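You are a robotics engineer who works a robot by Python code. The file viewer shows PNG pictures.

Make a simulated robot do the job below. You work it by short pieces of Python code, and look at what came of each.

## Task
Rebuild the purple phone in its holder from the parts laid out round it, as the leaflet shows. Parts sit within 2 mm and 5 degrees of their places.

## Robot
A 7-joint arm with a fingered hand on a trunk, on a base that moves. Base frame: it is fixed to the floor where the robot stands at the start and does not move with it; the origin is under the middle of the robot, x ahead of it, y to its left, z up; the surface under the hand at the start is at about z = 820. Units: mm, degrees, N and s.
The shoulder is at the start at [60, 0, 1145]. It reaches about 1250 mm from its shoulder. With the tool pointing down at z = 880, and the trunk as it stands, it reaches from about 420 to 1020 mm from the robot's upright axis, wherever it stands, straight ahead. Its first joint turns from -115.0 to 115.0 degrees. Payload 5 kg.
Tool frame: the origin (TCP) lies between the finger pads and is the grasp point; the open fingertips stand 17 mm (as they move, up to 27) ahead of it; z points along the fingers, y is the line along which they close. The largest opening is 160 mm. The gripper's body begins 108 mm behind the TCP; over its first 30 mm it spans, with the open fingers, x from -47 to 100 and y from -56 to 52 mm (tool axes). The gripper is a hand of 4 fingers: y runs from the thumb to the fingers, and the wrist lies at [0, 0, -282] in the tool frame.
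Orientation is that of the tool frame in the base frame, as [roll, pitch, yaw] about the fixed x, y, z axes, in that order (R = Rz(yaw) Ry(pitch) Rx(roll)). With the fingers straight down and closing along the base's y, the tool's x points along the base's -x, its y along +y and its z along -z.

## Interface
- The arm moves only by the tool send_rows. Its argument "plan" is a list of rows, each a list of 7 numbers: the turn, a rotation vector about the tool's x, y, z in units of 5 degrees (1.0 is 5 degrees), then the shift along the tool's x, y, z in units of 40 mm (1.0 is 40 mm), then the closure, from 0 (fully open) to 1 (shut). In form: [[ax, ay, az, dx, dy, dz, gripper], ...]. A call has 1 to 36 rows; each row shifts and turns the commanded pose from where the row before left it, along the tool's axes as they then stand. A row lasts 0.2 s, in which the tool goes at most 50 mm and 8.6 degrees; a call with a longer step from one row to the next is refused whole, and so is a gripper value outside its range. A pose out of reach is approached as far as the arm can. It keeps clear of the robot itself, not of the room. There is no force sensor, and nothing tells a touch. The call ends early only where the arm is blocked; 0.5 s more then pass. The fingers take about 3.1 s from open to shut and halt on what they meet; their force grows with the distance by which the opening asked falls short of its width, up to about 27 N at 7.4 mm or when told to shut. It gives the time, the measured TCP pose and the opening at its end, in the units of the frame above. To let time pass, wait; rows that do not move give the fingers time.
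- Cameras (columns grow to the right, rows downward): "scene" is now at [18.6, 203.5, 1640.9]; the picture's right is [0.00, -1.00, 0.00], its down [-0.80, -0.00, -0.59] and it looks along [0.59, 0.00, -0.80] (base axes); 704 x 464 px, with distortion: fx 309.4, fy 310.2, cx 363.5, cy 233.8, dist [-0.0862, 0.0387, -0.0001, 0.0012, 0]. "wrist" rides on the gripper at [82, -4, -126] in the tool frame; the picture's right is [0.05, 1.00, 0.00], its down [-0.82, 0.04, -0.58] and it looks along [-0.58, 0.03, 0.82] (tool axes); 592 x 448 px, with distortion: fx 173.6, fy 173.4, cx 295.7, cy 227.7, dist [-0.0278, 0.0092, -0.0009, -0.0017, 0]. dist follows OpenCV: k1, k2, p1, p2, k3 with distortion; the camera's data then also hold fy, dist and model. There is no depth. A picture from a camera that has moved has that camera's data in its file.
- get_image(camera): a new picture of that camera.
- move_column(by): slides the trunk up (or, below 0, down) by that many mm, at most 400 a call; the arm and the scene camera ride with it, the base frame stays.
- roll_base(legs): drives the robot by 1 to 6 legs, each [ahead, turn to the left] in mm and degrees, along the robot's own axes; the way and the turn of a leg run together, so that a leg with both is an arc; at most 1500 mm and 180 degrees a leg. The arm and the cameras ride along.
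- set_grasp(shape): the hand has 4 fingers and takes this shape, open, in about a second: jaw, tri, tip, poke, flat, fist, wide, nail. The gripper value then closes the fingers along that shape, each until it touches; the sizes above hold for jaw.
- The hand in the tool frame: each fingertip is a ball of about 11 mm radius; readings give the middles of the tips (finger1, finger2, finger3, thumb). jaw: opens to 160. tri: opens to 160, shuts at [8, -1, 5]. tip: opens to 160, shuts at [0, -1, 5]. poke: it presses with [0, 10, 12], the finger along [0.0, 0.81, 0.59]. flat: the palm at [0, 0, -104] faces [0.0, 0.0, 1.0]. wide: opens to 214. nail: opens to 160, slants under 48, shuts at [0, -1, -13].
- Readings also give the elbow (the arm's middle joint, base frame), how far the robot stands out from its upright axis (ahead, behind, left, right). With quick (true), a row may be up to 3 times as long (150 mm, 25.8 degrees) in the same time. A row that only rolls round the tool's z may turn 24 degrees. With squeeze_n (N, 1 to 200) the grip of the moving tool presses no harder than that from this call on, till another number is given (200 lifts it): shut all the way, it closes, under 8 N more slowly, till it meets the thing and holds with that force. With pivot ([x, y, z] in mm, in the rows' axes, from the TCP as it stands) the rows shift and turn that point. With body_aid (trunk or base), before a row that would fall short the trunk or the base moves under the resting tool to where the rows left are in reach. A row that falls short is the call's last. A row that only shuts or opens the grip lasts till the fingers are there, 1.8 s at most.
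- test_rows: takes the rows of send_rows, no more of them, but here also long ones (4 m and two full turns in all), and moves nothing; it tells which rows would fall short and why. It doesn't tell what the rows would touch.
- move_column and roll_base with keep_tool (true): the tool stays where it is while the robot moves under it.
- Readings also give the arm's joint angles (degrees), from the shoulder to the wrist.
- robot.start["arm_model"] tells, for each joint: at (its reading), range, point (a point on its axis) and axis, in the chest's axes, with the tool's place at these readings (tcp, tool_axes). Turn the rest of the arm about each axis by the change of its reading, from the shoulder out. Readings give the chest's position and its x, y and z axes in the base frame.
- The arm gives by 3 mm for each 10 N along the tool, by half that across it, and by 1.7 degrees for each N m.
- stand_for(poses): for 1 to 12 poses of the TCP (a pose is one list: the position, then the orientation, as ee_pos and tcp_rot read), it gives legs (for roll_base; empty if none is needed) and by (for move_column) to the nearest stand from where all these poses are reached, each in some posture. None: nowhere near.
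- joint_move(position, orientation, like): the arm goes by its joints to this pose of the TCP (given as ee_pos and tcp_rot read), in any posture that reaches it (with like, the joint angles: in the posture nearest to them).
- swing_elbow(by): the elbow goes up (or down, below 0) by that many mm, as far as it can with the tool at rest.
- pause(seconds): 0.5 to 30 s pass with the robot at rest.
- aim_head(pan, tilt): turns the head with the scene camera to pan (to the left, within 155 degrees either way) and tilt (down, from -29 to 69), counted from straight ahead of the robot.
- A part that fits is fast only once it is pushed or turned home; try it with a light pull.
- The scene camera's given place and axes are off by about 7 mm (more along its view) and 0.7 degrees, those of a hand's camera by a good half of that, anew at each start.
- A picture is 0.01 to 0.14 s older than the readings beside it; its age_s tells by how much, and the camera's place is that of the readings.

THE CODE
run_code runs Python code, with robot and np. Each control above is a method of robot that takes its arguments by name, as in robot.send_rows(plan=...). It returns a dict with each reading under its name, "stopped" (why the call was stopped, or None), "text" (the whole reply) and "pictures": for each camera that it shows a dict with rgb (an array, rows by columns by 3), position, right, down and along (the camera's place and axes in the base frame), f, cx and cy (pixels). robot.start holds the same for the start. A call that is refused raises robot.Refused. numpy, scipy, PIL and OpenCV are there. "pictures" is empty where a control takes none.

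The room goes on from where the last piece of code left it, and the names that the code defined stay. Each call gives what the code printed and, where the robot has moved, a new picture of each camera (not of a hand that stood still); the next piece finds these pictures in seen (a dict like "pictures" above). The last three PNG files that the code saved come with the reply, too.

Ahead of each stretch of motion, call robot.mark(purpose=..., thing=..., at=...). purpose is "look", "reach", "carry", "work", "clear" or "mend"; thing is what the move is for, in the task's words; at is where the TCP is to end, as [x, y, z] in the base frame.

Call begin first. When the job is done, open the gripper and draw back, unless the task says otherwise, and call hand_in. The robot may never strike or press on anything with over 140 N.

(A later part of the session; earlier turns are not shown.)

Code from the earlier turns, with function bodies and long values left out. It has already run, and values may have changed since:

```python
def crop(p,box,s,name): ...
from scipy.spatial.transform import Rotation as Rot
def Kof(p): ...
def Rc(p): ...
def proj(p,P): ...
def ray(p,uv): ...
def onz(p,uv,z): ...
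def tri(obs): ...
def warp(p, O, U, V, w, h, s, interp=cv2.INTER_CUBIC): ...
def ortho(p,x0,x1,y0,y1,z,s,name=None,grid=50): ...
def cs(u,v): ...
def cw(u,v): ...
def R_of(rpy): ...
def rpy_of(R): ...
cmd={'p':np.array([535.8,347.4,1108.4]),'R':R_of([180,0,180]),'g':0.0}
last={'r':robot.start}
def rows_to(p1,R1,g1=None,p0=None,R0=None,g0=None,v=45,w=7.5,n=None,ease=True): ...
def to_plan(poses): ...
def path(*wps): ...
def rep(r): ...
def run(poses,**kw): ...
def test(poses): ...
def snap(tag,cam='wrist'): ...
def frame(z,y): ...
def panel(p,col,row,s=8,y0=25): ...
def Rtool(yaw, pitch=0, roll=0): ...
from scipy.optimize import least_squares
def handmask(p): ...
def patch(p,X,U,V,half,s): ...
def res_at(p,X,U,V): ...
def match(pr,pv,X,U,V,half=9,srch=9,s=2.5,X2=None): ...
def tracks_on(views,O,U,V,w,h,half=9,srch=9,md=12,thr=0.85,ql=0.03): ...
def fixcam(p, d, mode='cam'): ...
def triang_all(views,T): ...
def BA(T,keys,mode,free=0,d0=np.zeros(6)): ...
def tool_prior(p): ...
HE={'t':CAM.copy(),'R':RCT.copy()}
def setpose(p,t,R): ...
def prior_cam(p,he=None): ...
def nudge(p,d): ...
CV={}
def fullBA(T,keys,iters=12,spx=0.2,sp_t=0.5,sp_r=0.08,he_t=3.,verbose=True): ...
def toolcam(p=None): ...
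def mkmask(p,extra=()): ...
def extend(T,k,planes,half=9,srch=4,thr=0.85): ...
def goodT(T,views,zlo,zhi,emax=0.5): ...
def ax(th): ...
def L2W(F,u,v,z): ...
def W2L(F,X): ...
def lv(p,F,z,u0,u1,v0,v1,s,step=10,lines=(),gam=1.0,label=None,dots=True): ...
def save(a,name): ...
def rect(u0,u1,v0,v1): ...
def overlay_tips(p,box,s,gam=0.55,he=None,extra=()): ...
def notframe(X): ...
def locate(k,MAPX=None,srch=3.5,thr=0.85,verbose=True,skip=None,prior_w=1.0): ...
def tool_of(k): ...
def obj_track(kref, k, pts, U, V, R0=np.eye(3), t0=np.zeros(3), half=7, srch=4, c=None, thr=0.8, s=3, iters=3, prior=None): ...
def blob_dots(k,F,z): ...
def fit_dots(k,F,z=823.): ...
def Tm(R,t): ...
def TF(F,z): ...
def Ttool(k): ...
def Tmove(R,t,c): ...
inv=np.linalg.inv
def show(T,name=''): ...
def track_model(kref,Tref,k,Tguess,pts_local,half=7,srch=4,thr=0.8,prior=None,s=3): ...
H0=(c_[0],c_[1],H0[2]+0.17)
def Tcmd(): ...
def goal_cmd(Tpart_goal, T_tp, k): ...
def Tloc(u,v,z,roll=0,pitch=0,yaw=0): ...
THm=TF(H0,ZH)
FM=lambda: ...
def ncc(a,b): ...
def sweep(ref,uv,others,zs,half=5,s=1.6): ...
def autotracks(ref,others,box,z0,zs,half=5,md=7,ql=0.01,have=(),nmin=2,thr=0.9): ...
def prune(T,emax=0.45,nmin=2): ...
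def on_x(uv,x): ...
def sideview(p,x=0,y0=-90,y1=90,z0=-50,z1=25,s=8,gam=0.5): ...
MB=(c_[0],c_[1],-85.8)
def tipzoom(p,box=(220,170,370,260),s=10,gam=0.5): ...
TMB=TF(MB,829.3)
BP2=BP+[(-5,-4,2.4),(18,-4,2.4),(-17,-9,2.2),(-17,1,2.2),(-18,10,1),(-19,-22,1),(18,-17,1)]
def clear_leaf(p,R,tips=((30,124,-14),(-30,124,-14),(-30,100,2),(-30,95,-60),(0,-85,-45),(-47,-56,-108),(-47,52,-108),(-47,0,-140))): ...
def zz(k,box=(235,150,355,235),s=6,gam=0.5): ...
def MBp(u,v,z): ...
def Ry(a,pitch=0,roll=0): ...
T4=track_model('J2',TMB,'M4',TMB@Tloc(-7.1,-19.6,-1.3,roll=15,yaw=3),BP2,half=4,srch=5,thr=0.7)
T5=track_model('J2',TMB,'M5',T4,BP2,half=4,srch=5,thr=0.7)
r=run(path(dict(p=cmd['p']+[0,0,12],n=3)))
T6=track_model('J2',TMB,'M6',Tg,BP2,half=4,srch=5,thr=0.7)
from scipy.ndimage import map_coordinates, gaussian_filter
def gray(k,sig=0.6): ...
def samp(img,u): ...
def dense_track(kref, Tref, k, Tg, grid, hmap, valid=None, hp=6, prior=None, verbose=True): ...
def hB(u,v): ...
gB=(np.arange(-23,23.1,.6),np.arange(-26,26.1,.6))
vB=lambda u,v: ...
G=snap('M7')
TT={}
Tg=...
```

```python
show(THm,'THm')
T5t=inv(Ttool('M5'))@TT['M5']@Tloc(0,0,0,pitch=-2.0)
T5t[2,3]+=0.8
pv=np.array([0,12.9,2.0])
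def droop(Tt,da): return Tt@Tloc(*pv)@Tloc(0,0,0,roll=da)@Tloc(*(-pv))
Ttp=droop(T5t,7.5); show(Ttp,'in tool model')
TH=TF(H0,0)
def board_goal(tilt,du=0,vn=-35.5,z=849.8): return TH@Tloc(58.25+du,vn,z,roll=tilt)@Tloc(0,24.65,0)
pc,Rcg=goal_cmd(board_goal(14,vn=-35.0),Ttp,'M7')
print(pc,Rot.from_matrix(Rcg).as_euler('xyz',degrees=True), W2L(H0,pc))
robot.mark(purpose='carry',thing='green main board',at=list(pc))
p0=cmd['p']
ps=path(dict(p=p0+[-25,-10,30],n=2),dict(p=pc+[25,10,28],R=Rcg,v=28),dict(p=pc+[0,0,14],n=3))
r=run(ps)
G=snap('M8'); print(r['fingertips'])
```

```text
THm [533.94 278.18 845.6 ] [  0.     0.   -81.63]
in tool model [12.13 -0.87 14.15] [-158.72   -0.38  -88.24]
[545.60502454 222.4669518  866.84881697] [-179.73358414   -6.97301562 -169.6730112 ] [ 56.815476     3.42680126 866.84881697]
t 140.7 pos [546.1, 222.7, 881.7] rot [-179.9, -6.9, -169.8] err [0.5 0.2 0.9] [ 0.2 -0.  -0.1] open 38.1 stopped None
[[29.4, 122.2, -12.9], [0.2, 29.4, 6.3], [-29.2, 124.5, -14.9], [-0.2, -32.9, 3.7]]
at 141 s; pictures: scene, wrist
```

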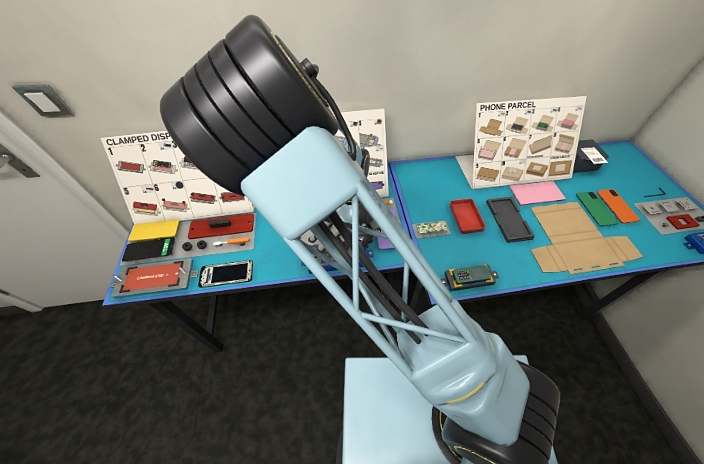

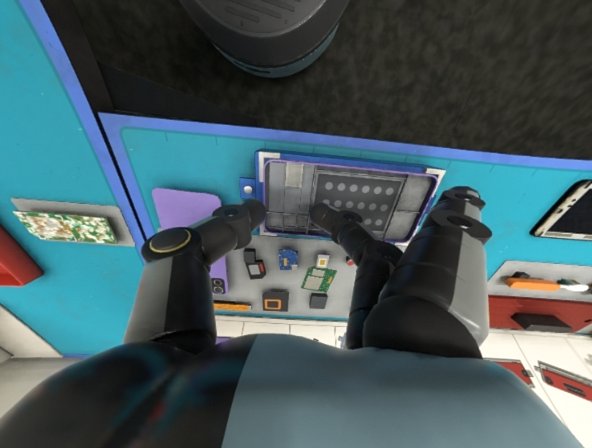

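```python
mkmask(G); locate('M8')
save(np.vstack([lv('M8',MB,824,-100,140,-125,45,5.5,step=20,gam=0.7)]),'z.png')
save(overlay_tips(G,(230,225,370,325),9),'z2.png')
```

```text
M8 n 52 med 0.4 corr [ 0.09 -0.07 -0.01 -0.13 -0.18 -0.63] sd [0.25 0.15 0.19] tcp [545.53 223.01 881.12] vs cmd [-0.08  0.54  0.27] [ 0.24 -0.1  -0.14]
at 141 s; pictures: z.png, z2.png
```

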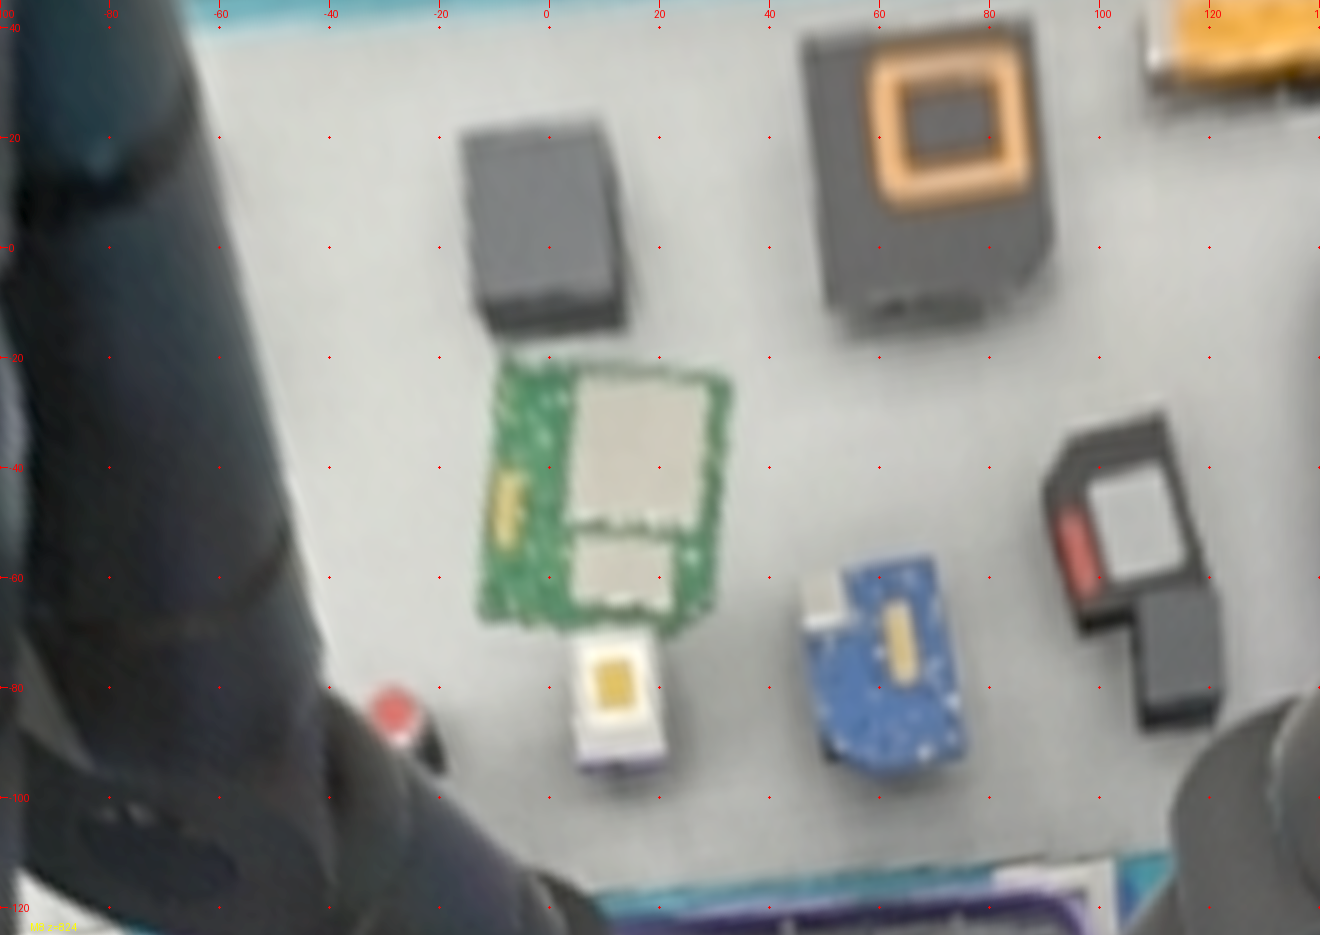

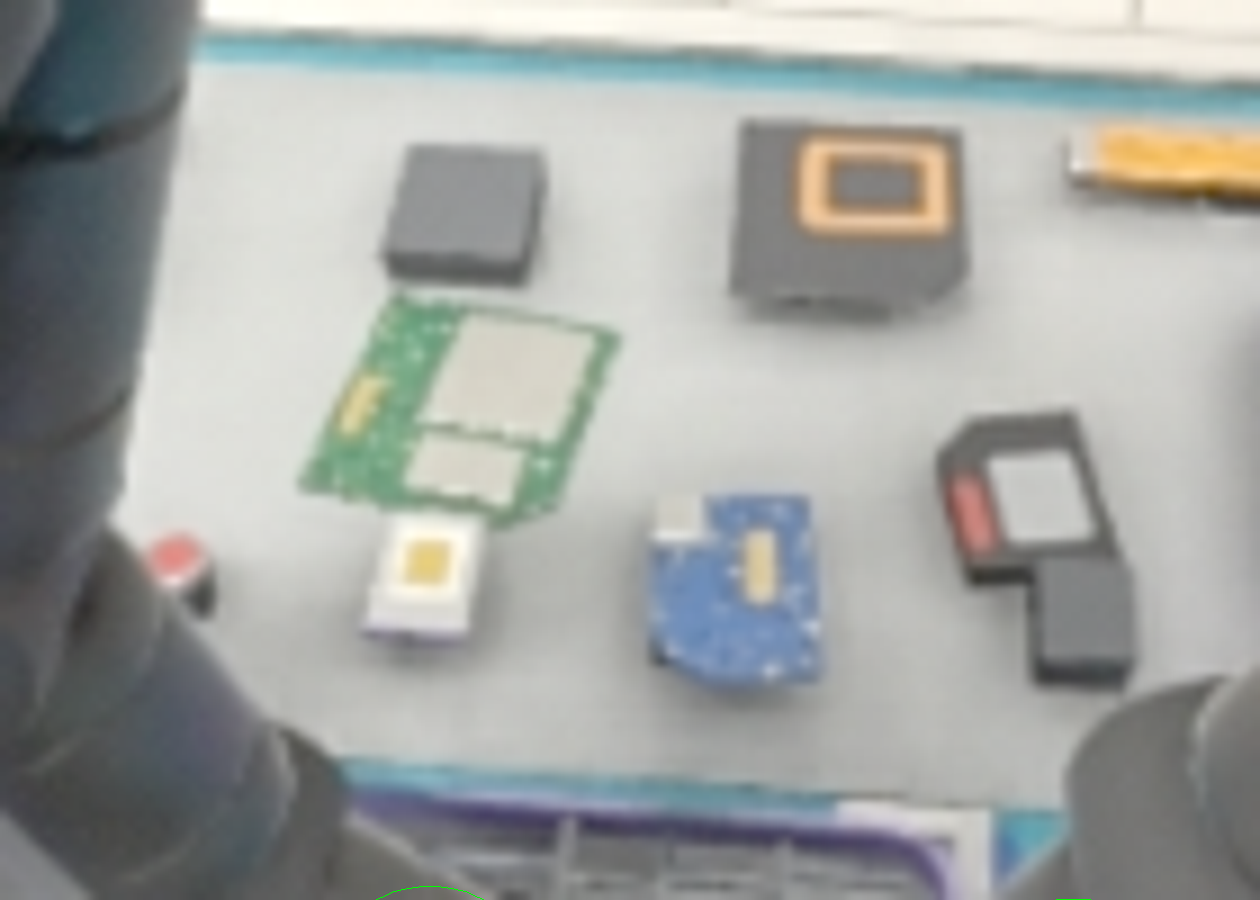

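```python
save(np.vstack([np.hstack([lv(k,MB,829.3,-160,-10,-70,50,4.4,step=20,gam=0.7) for k in ks]) for ks in(('D','C'),('I2','M2'),('M6','E'))]),'z.png')
```

```text
at 141 s; pictures: z.png
```

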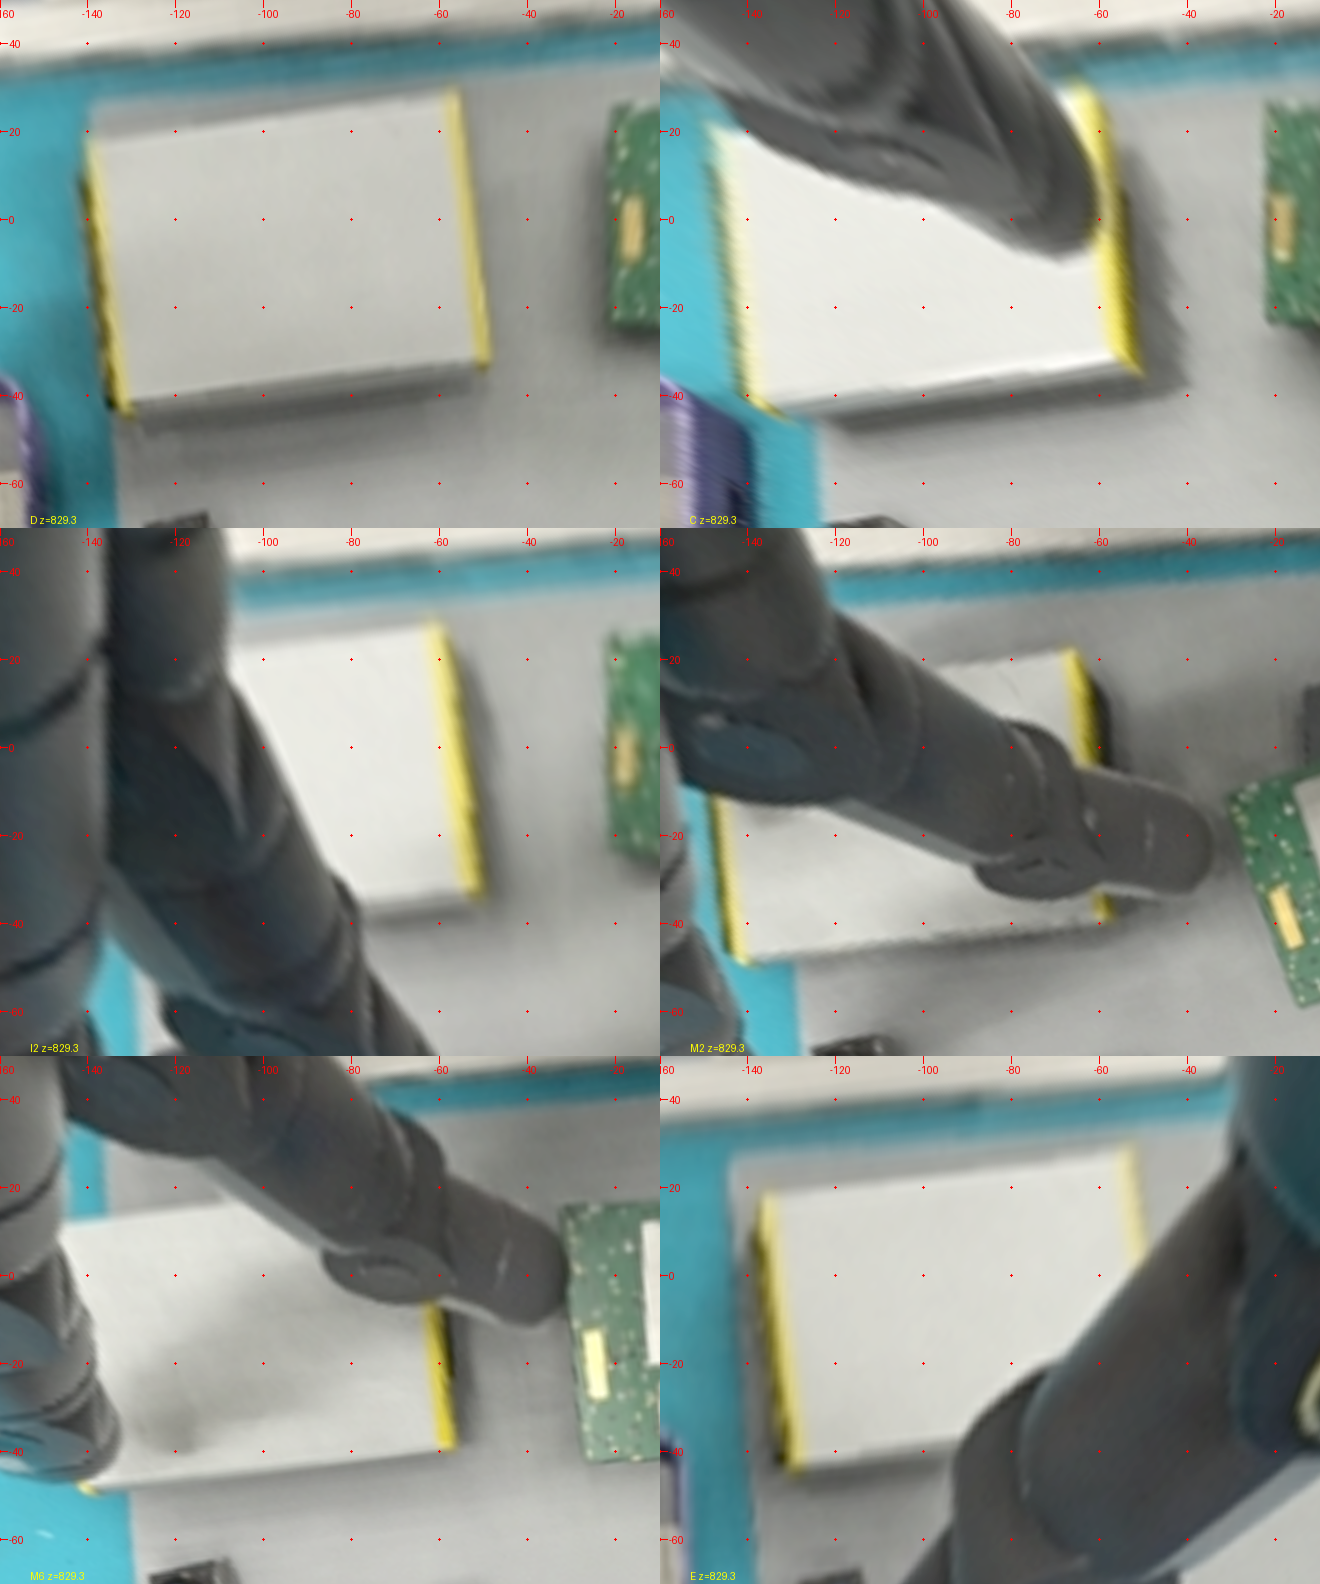

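```python
pg=MBp(9.8,-41.0,820.0)+[0.6,0,0]
robot.mark(purpose='mend',thing='green main board',at=list(pg))
r=robot.set_grasp(shape='nail'); last['r']=r; cmd['g']=0
ps=path(dict(p=pg+[-35,-25,58],R=Ry(-4,0,-0.5),g=0.45,n=6),dict(p=pg+[0,0,28],R=Ry(-5.5,0,-0.7),g=0.70,n=4),dict(p=pg+[0,0,15],n=2))
r=run(ps,squeeze_n=30)
G=snap('N1'); mkmask(G); locate('N1'); print(r['fingertips'])
vB2=lambda u,v:~((np.abs(u)>14)&(v>-14)&(v<30))
TN=dense_track('J2',TMB,'N1',TMB@Tloc(9.5,-44,-7.7,yaw=-5.5),gB,hB,vB2,prior=[9,9,1,1,1,9]); show(inv(TMB)@TN,'MB'); show(inv(Ttool('N1'))@TN,'tool')
save(lv('N1',MB,823,-40,90,-90,0,9,gam=0.6),'z.png')
```

```text
t 144.9 pos [669.1, 293.1, 835.0] rot [-179.2, 0.1, 178.8] err [-1.4 -0.5  0. ] [-0.1 -0.1  0.1] open 45.4 stopped None
N1 n 49 med 0.32 corr [-0.02  0.09  0.07  0.9   0.03  0.51] sd [0.09 0.09 0.05] tcp [670.11 293.58 836.1 ] vs cmd [-0.43 -0.02  1.1 ] [-0.12  0.01  0.14]
[[29.7, 121.7, -11.7], [0.2, 28.6, -13.1], [-30.4, 121.0, -11.3], [-0.5, -35.0, -11.9]]
dense N1 rms 0.294
MB [  9.07 -43.6   -8.87] [-0.64  1.14 -5.44]
tool [ 2.82  0.73 15.66] [179.37  -1.96 -89.92]
at 145 s; pictures: scene, wrist, z.png
```

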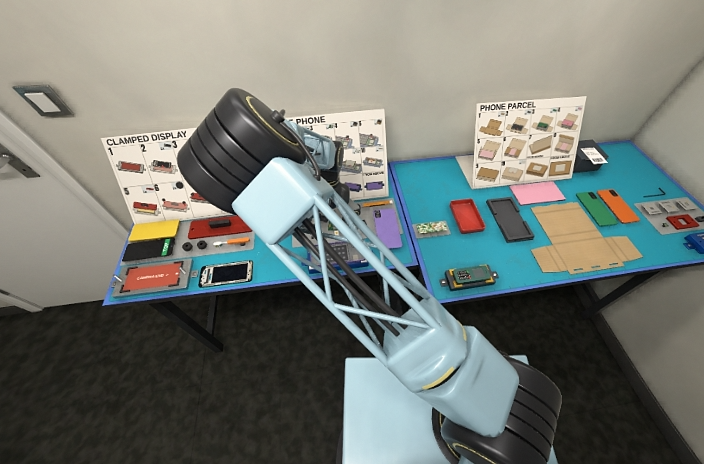

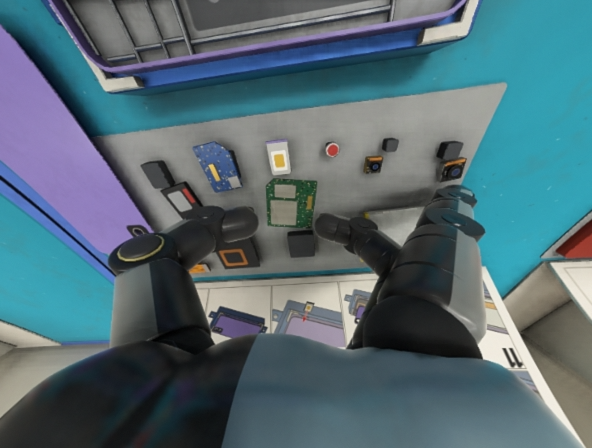

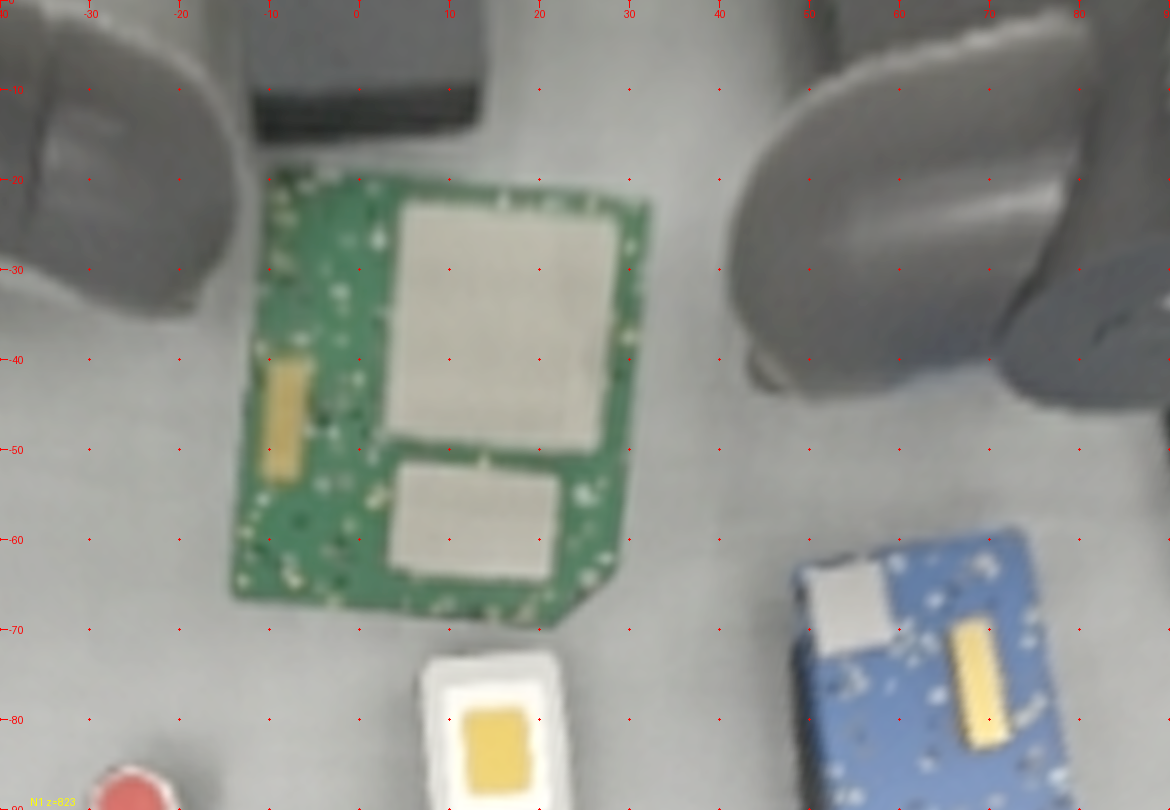

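```python
yv=cmd['R'][:,1]
pg=pg+2.5*np.array([yv[0],yv[1],0])+[-0.5,0,0]; pg[2]=819.8
robot.mark(purpose='reach',thing='green main board',at=list(pg))
r=run(path(dict(p=pg+[0,0,6],n=2),dict(p=pg,n=3)))
G=snap('N2'); mkmask(G); locate('N2'); print(r['fingertips'])
T=dense_track('J2',TMB,'N2',TN,gB,hB,vB2,prior=[9,9,1,1,1,9]); show(inv(TMB)@T,'MB'); show(inv(Ttool('N2'))@T,'tool')
save(zz('N2',(225,140,365,235),9),'z.png')
```

```text
t 146.6 pos [670.1, 297.5, 822.6] rot [179.5, 0.3, 178.8] err [-0.   1.4  2.8] [ 1.2 -0.3  0.1] open 47.9 stopped None
N2 n 39 med 0.41 corr [ 0.01  0.02  0.05  0.24 -1.38  0.48] sd [0.09 0.09 0.05] tcp [670.08 296.23 823.07] vs cmd [-0.02  0.13  3.27] [ 1.25 -0.26  0.12]
[[30.3, 124.7, -14.4], [-0.5, 32.9, -12.5], [-30.5, 128.7, -20.0], [0.2, -35.9, -13.7]]
dense N2 rms 0.277
MB [  9.07 -43.54  -8.83] [-0.12  0.9  -5.33]
tool [ 2.69 -2.16  2.57] [179.65  -0.35 -90.04]
at 147 s; pictures: scene, wrist, z.png
```

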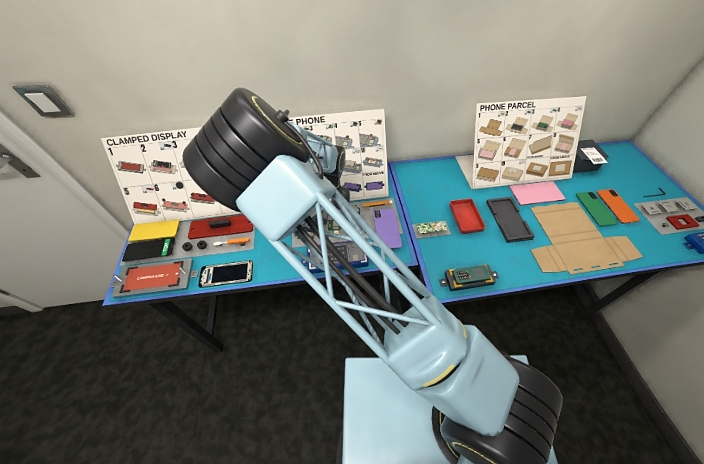

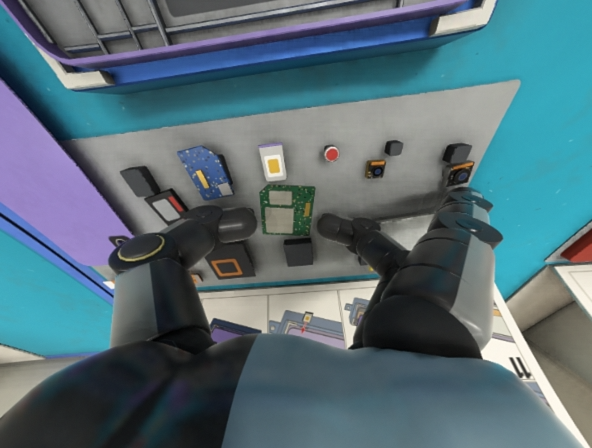

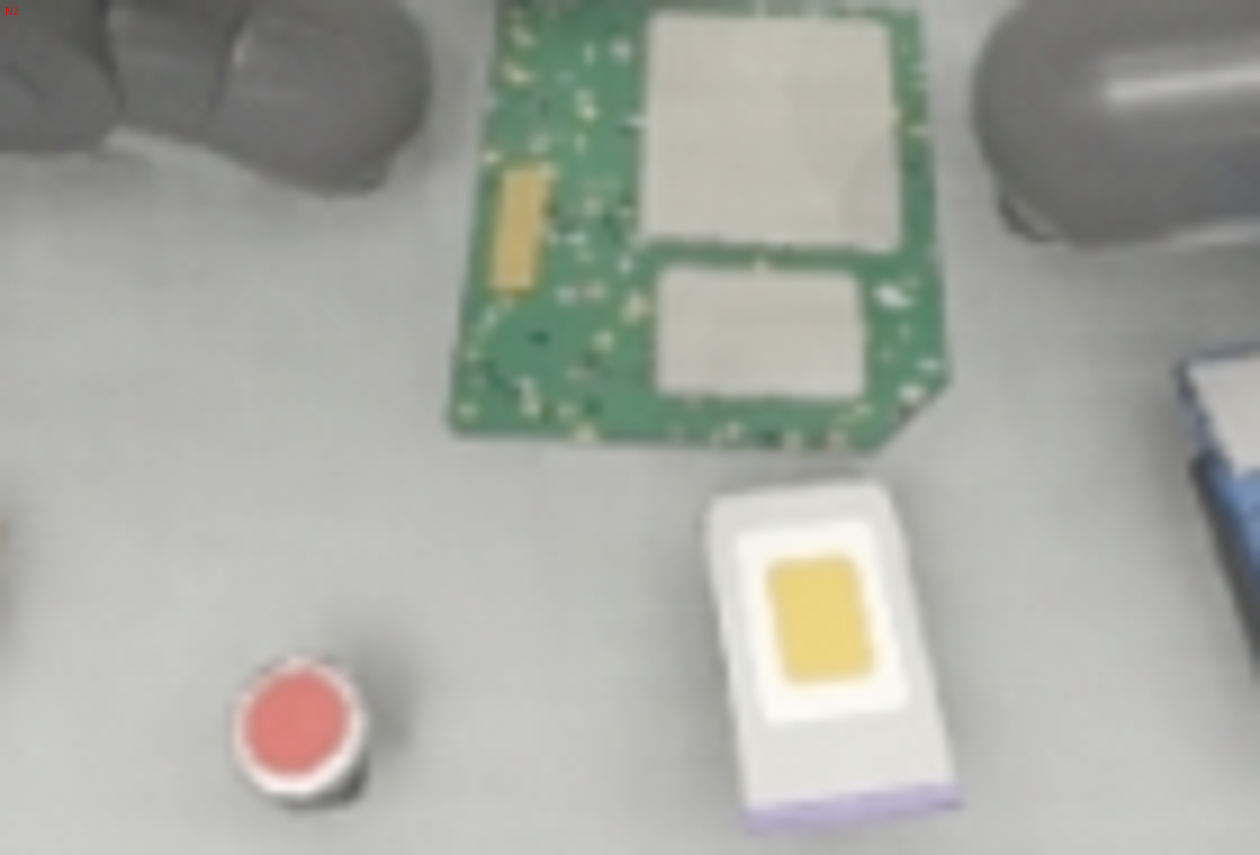

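```python
pg=cmd['p'].copy(); pg[2]=816.2; pg[1]-=0.6
r=run(path(dict(p=pg,R=Ry(-5.4,0.3,-2.2),n=3)))
G=snap('N3'); mkmask(G); locate('N3'); print(r['fingertips'])
def toolrp(k):
    t,R=tool_of(k); print(k,'true tcp',np.round(t,2),'y-axis slope %.2f x-axis slope %.2f'%(np.degrees(R[2,1]),np.degrees(R[2,0])))
toolrp('N2'); toolrp('N3')
T=dense_track('J2',TMB,'N3',TN,gB,hB,vB2,prior=[9,9,1,1,1,9]); show(inv(TMB)@T,'MB'); show(inv(Ttool('N3'))@T,'tool')
save(zz('N3',(225,160,365,255),9),'z.png')
```

```text
t 147.9 pos [670.9, 297.1, 823.4] rot [179.5, 1.4, 178.8] err [0.8 1.6 7.2] [ 2.7 -1.2  0. ] open 47.9 stopped None
N3 n 45 med 0.38 corr [ 0.11  0.08  0.03  0.26 -0.45  0.19] sd [0.08 0.09 0.06] tcp [670.73 297.27 823.25] vs cmd [0.63 1.77 7.05] [ 2.8  -0.97  0.16]
[[30.3, 124.7, -14.4], [-0.5, 32.9, -12.5], [-30.2, 127.9, -17.7], [0.2, -35.9, -13.7]]
N2 true tcp [670.08 296.23 823.07] y-axis slope 0.56 x-axis slope -0.23
N3 true tcp [670.73 297.27 823.25] y-axis slope 0.62 x-axis slope -1.21
dense N3 rms 0.296
MB [  9.08 -43.32  -9.16] [ 0.35  0.99 -5.29]
tool [ 3.16 -3.21  3.01] [179.14  -0.37 -89.96]
at 148 s; pictures: scene, wrist, z.png
```

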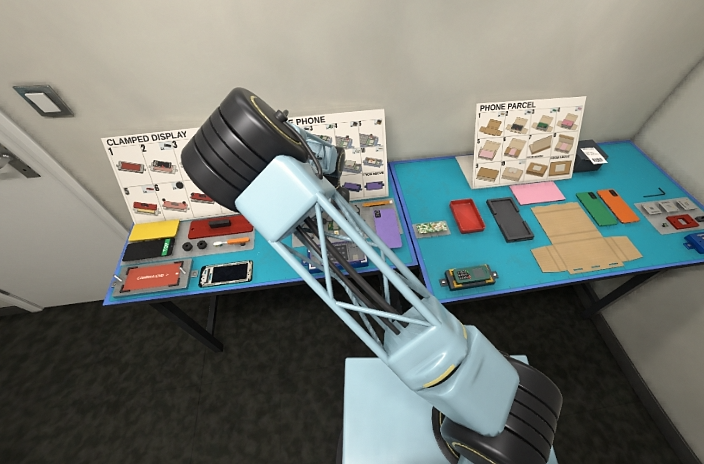

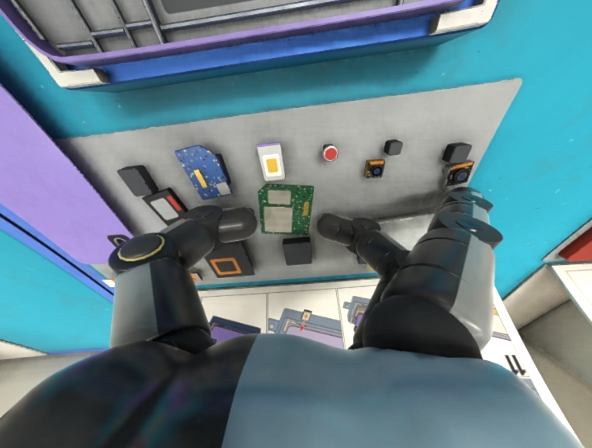

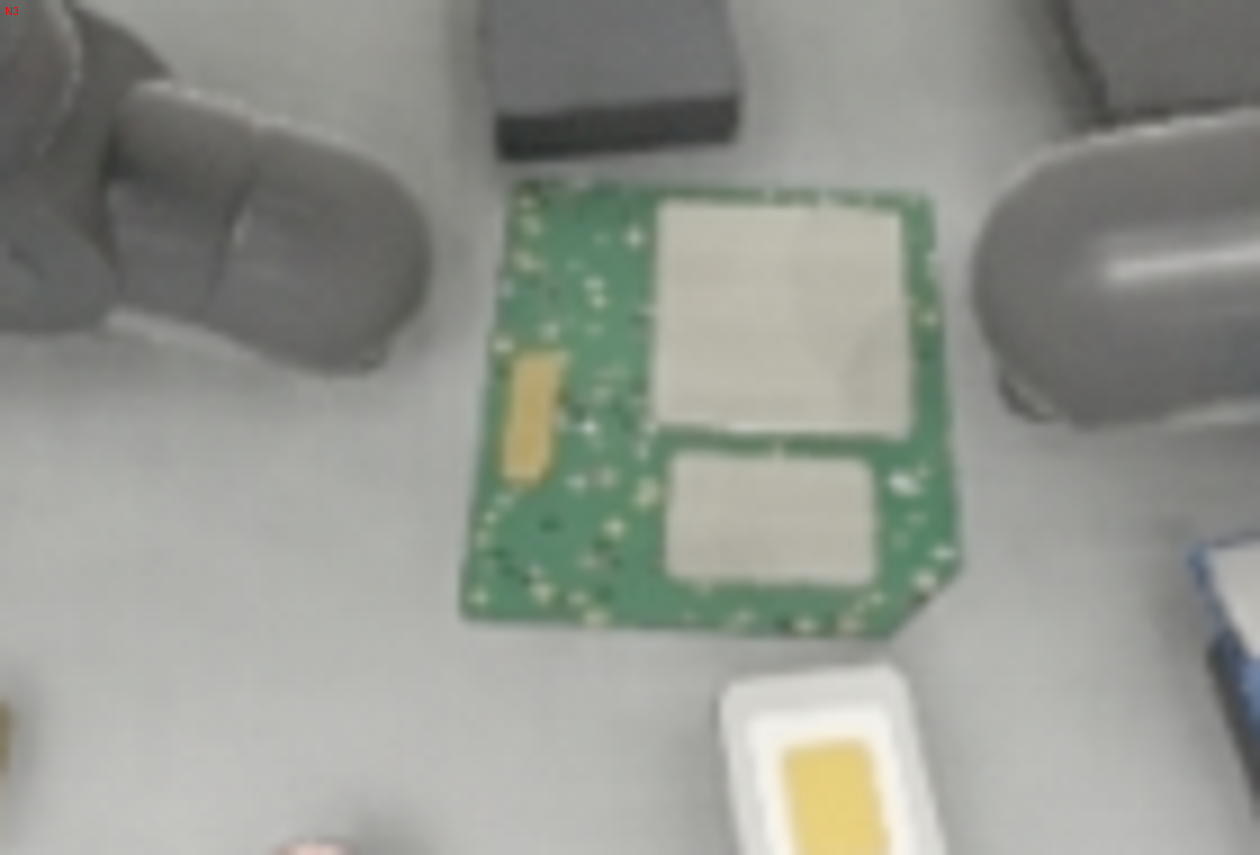

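```python
pg=cmd['p'].copy(); pg[2]=817.6; pg[1]-=0.8
r=run(path(dict(p=pg,R=Ry(-5.4,4.8,-2.2),n=3)))
G=snap('N4'); mkmask(G); locate('N4'); print(r['fingertips']); toolrp('N4')
T=dense_track('J2',TMB,'N4',TN,gB,hB,vB2,prior=[9,9,1,1,1,9]); show(inv(TMB)@T,'MB'); show(inv(Ttool('N4'))@T,'tool')
save(zz('N4',(225,160,365,255),9),'z.png')
```

```text
t 149.2 pos [671.2, 296.9, 823.6] rot [-179.9, 5.5, 178.6] err [1.1 2.2 6. ] [ 2.1 -0.7 -0. ] open 47.9 stopped None
N4 n 46 med 0.36 corr [ 0.    0.13  0.16  0.36  0.38 -0.31] sd [0.08 0.1  0.06] tcp [670.86 297.27 823.36] vs cmd [0.76 2.57 5.76] [ 2.09 -0.62  0.14]
[[30.3, 124.7, -14.4], [-0.5, 32.9, -12.5], [-29.8, 126.6, -16.2], [0.2, -35.9, -13.7]]
N4 true tcp [670.86 297.27 823.36] y-axis slope -0.09 x-axis slope -5.37
dense N4 rms 0.288
MB [  9.14 -43.32  -8.9 ] [ 0.3   0.68 -5.21]
tool [ 3.48 -3.25  2.65] [174.93  -0.79 -90.17]
at 149 s; pictures: scene, wrist, z.png
```

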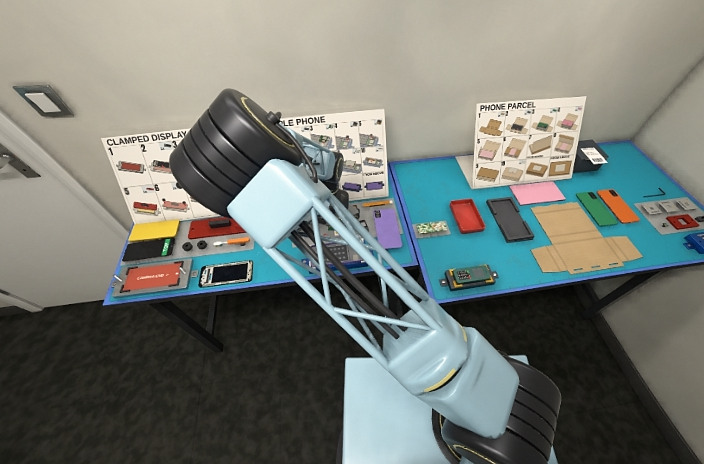

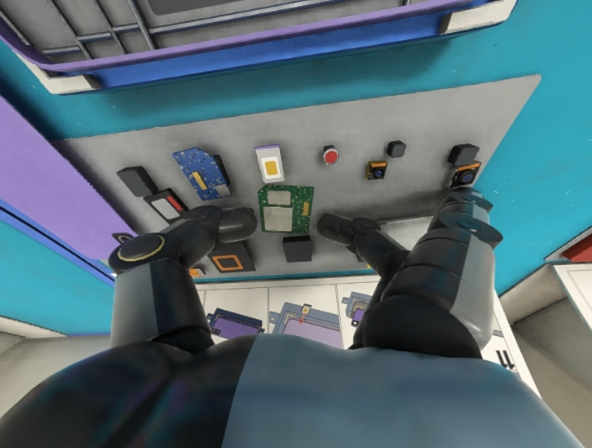

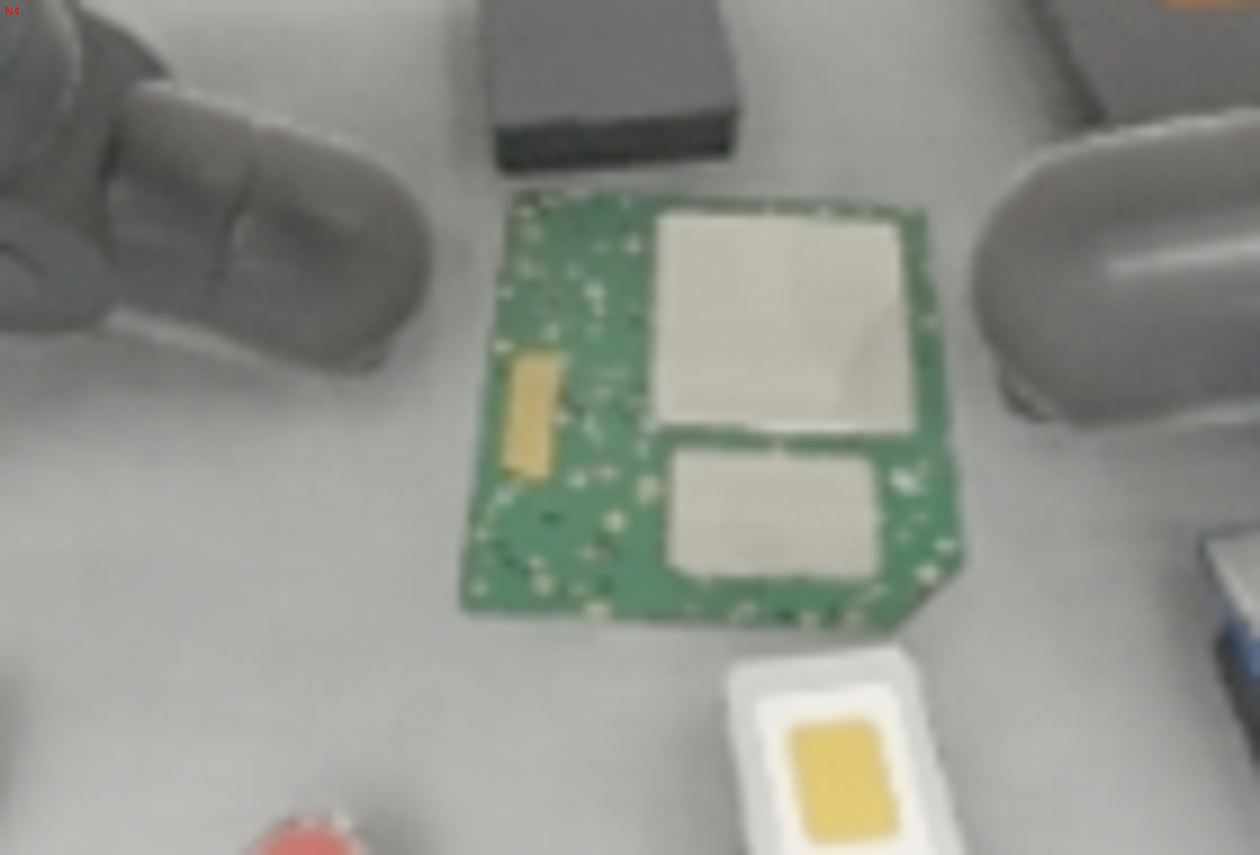

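```python
r=run([(cmd['p'],cmd['R'],1.0)],squeeze_n=5)
G=snap('N5'); print(r['fingertips'])
mkmask(G); locate('N5'); toolrp('N5')
vB3=lambda u,v:~((np.abs(u)>8)&(v>-14)&(v<24))
T=dense_track('J2',TMB,'N5',TN@Tloc(-1,0,0),gB,hB,vB3,prior=[9,9,3,3,3,9]); show(inv(TMB)@T,'MB'); show(inv(Ttool('N5'))@T,'tool')
save(zz('N5',(225,160,365,255),9),'z.png')
```

```text
t 150.5 pos [670.0, 295.1, 821.4] rot [-179.5, 5.4, 178.5] err [-0.1  0.4  3.8] [ 1.7 -0.6 -0.1] open 30.8 stopped None
[[29.5, 122.5, -13.2], [-0.3, 24.7, -11.5], [-30.3, 128.7, -18.3], [0.6, -30.0, -14.3]]
N5 n 40 med 0.4 corr [ 0.02  0.06  0.08  0.79 -0.29  1.01] sd [0.08 0.09 0.06] tcp [670.64 295.32 822.54] vs cmd [0.54 0.62 4.94] [ 1.72 -0.51 -0.04]
N5 true tcp [670.64 295.32 822.54] y-axis slope -0.46 x-axis slope -5.27
dense N5 rms 0.276
MB [ 12.3  -43.78  -8.26] [ 0.42  1.49 -5.18]
tool [ 3.29 -4.49  1.24] [175.14  -1.99 -90.27]
at 150 s; pictures: scene, wrist, z.png
```

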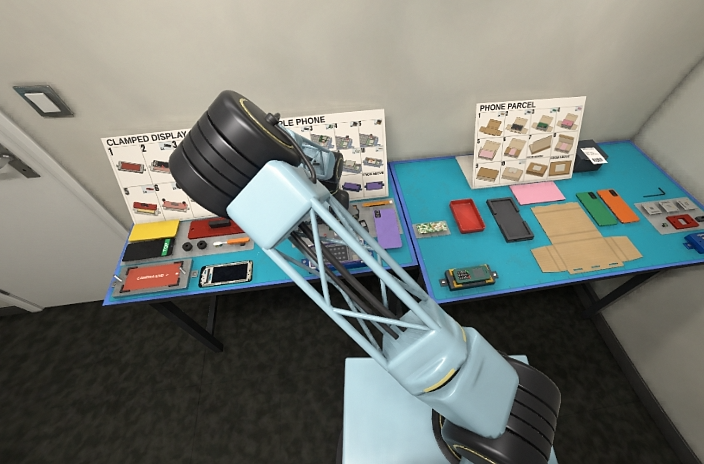

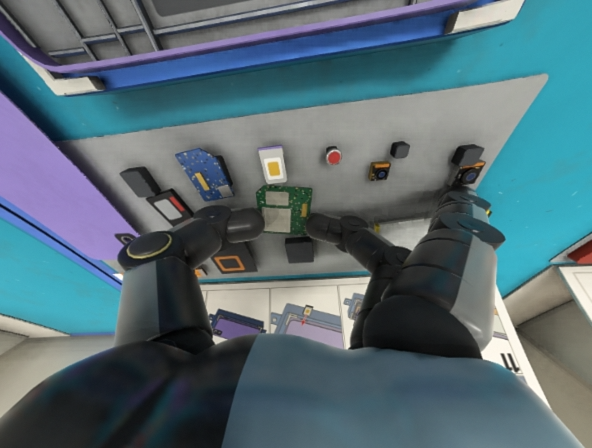

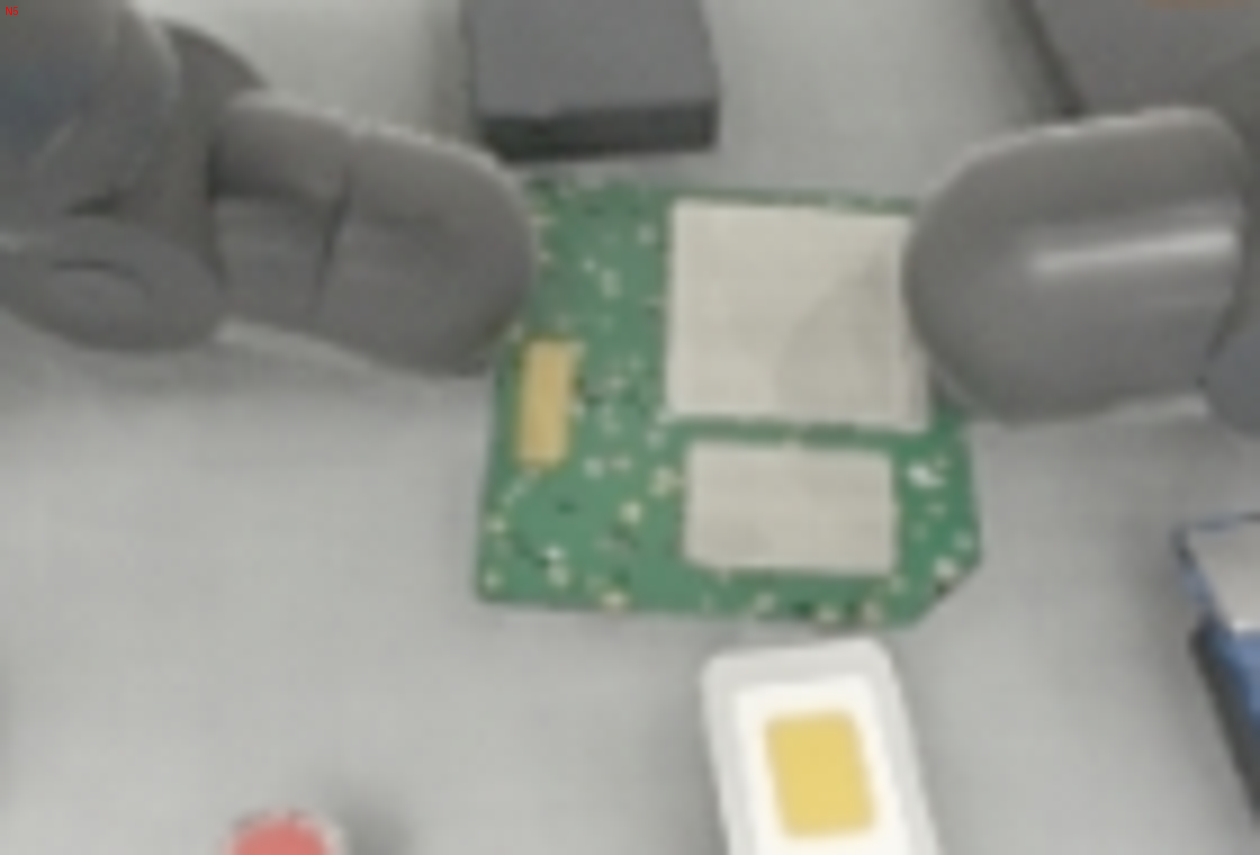

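```python
p0=cmd['p'].copy()
robot.mark(purpose='carry',thing='green main board',at=[p0[0],p0[1],834])
ps=[(np.r_[p0[:2],820.2],Ry(-5.4,4.9,-2.0),1.0),(np.r_[p0[:2],820.4],Ry(-5.4,4.9,-2.0),1.0),(np.r_[p0[:2],826],Ry(-5.4,5.1,-1.3),1.0),(np.r_[p0[:2],834],Ry(-5.4,5.2,-0.5),1.0)]
r=run(ps)
G=snap('N6'); print(r['fingertips'])
save(zz('N6',(225,160,365,255),9),'z.png')
```

```text
t 151.8 pos [670.3, 295.1, 834.6] rot [-179.8, 5.1, 178.6] err [0.2 0.4 0.6] [ 0.3  0.1 -0.2] open 30.5 stopped None
[[29.6, 106.6, -1.4], [-0.3, 24.7, -11.5], [-29.8, 114.5, -7.4], [0.6, -30.0, -14.3]]
at 152 s; pictures: scene, wrist, z.png
```

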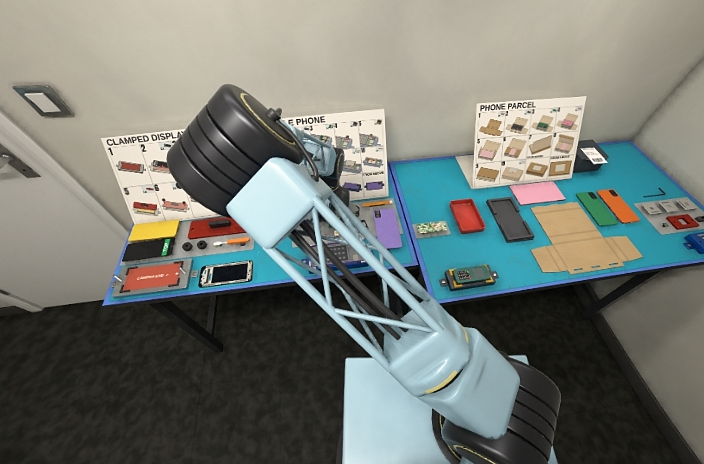

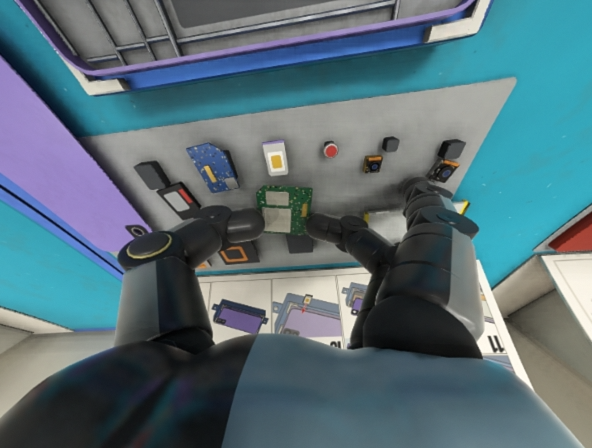

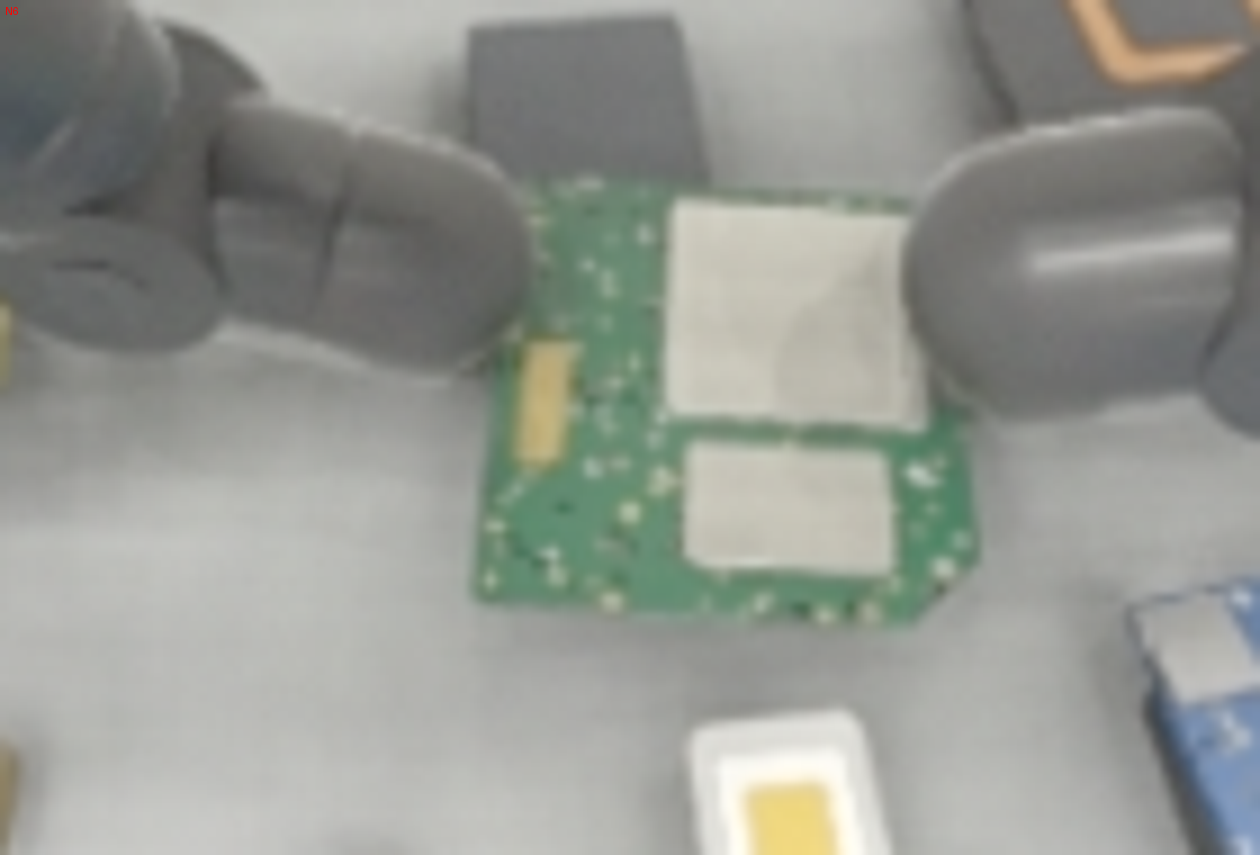

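```python
mkmask(G); locate('N6')
T6=dense_track('J2',TMB,'N6',Ttool('N6')@inv(Ttool('N5'))@T,gB,hB,vB3,prior=[9,9,3,3,3,9]); Ttp=inv(Ttool('N6'))@T6; show(Ttp,'tool')
def along_ray(Ttp,dz):
    d=Ttp[:3,3]-HE['t']; Q=Ttp.copy(); Q[:3,3]+=d/d[2]*dz; return Q
Ttp=along_ray(Ttp,-0.8); 
TB0=TH@Tloc(58.25+0.5,-11.15+0.2,854.9)
# keep the hand's own roll: the board's measured side tilt is uncertain
e=Rot.from_matrix(Ttp[:3,:3]).as_euler('xyz',degrees=True); Ttp[:3,:3]=Rot.from_euler('xyz',[e[0],-0.8,e[2]],degrees=True).as_matrix()
pc,Rcg=goal_cmd(TB0,Ttp,'N6')
print(pc,Rot.from_matrix(Rcg).as_euler('xyz',degrees=True), W2L(H0,pc))
from scipy.interpolate import CubicSpline
def smooth(wps,v=22,w=4.0,acc=2):
    # flowing path through waypoints (p,R,g), eased at both ends
    P=[cmd['p']]+[np.array(q[0],float) for q in wps]; Rs=[cmd['R']]+[q[1] for q in wps]; gs=[cmd['g']]+[q[2] for q in wps]
    rv=np.array([Rot.from_matrix(R@Rs[0].T).as_rotvec() for R in Rs])
    d=[max(np.linalg.norm(P[i+1]-P[i])/v,np.degrees(np.linalg.norm(rv[i+1]-rv[i]))/w,abs(gs[i+1]-gs[i])/0.06,0.3) for i in range(len(wps))]
    s=np.r_[0,np.cumsum(d)]
    from scipy.interpolate import PchipInterpolator as PI
    f=PI(s,np.c_[np.array(P),rv,gs])
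    n=int(np.ceil(s[-1]))+acc; wt=np.ones(n)
    for i in range(min(acc,n//2)): wt[i]=wt[-1-i]=(i+1)/(acc+1)
    t=np.cumsum(wt)/wt.sum()*s[-1]
    return [(q[:3],Rot.from_rotvec(q[3:6]).as_matrix()@Rs[0],float(np.clip(q[6],0,1))) for q in f(t)]
robot.mark(purpose='carry',thing='green main board',at=list(pc))
p0=cmd['p']
ps=smooth([(p0+[-3,-2,25],cmd['R'],1.0),(p0+[-35,-20,50],cmd['R'],1.0),(pc+[20,12,30],Rcg,1.0),(pc+[0,0,17],Rcg,1.0)],v=16)
print(len(ps))
r=run(ps)
G=snap('N7'); print(r['fingertips'])
```

```text
N6 n 52 med 0.3 corr [ 0.03  0.03 -0.    0.03  0.09  0.76] sd [0.08 0.12 0.06] tcp [670.22 294.99 836.39] vs cmd [0.12 0.28 2.39] [ 0.44  0.17 -0.18]
dense N6 rms 0.271
tool [ 3.65 -4.32  0.57] [175.38  -2.17 -90.33]
[535.0378591  222.9912833  852.55590535] [-178.78723232    4.80574056 -171.73949149] [ 54.75851959  -6.95148565 852.55590535]
14
t 155.4 pos [534.8, 220.9, 870.2] rot [-179.0, 4.9, -172.0] err [-0.2 -2.1  0.6] [ 0.2 -0.1 -0.2] open 30.5 stopped None
[[31.0, 99.6, 0.7], [-0.3, 24.7, -11.5], [-30.5, 100.9, 2.0], [0.6, -30.0, -14.3]]
at 155 s; pictures: scene, wrist
```

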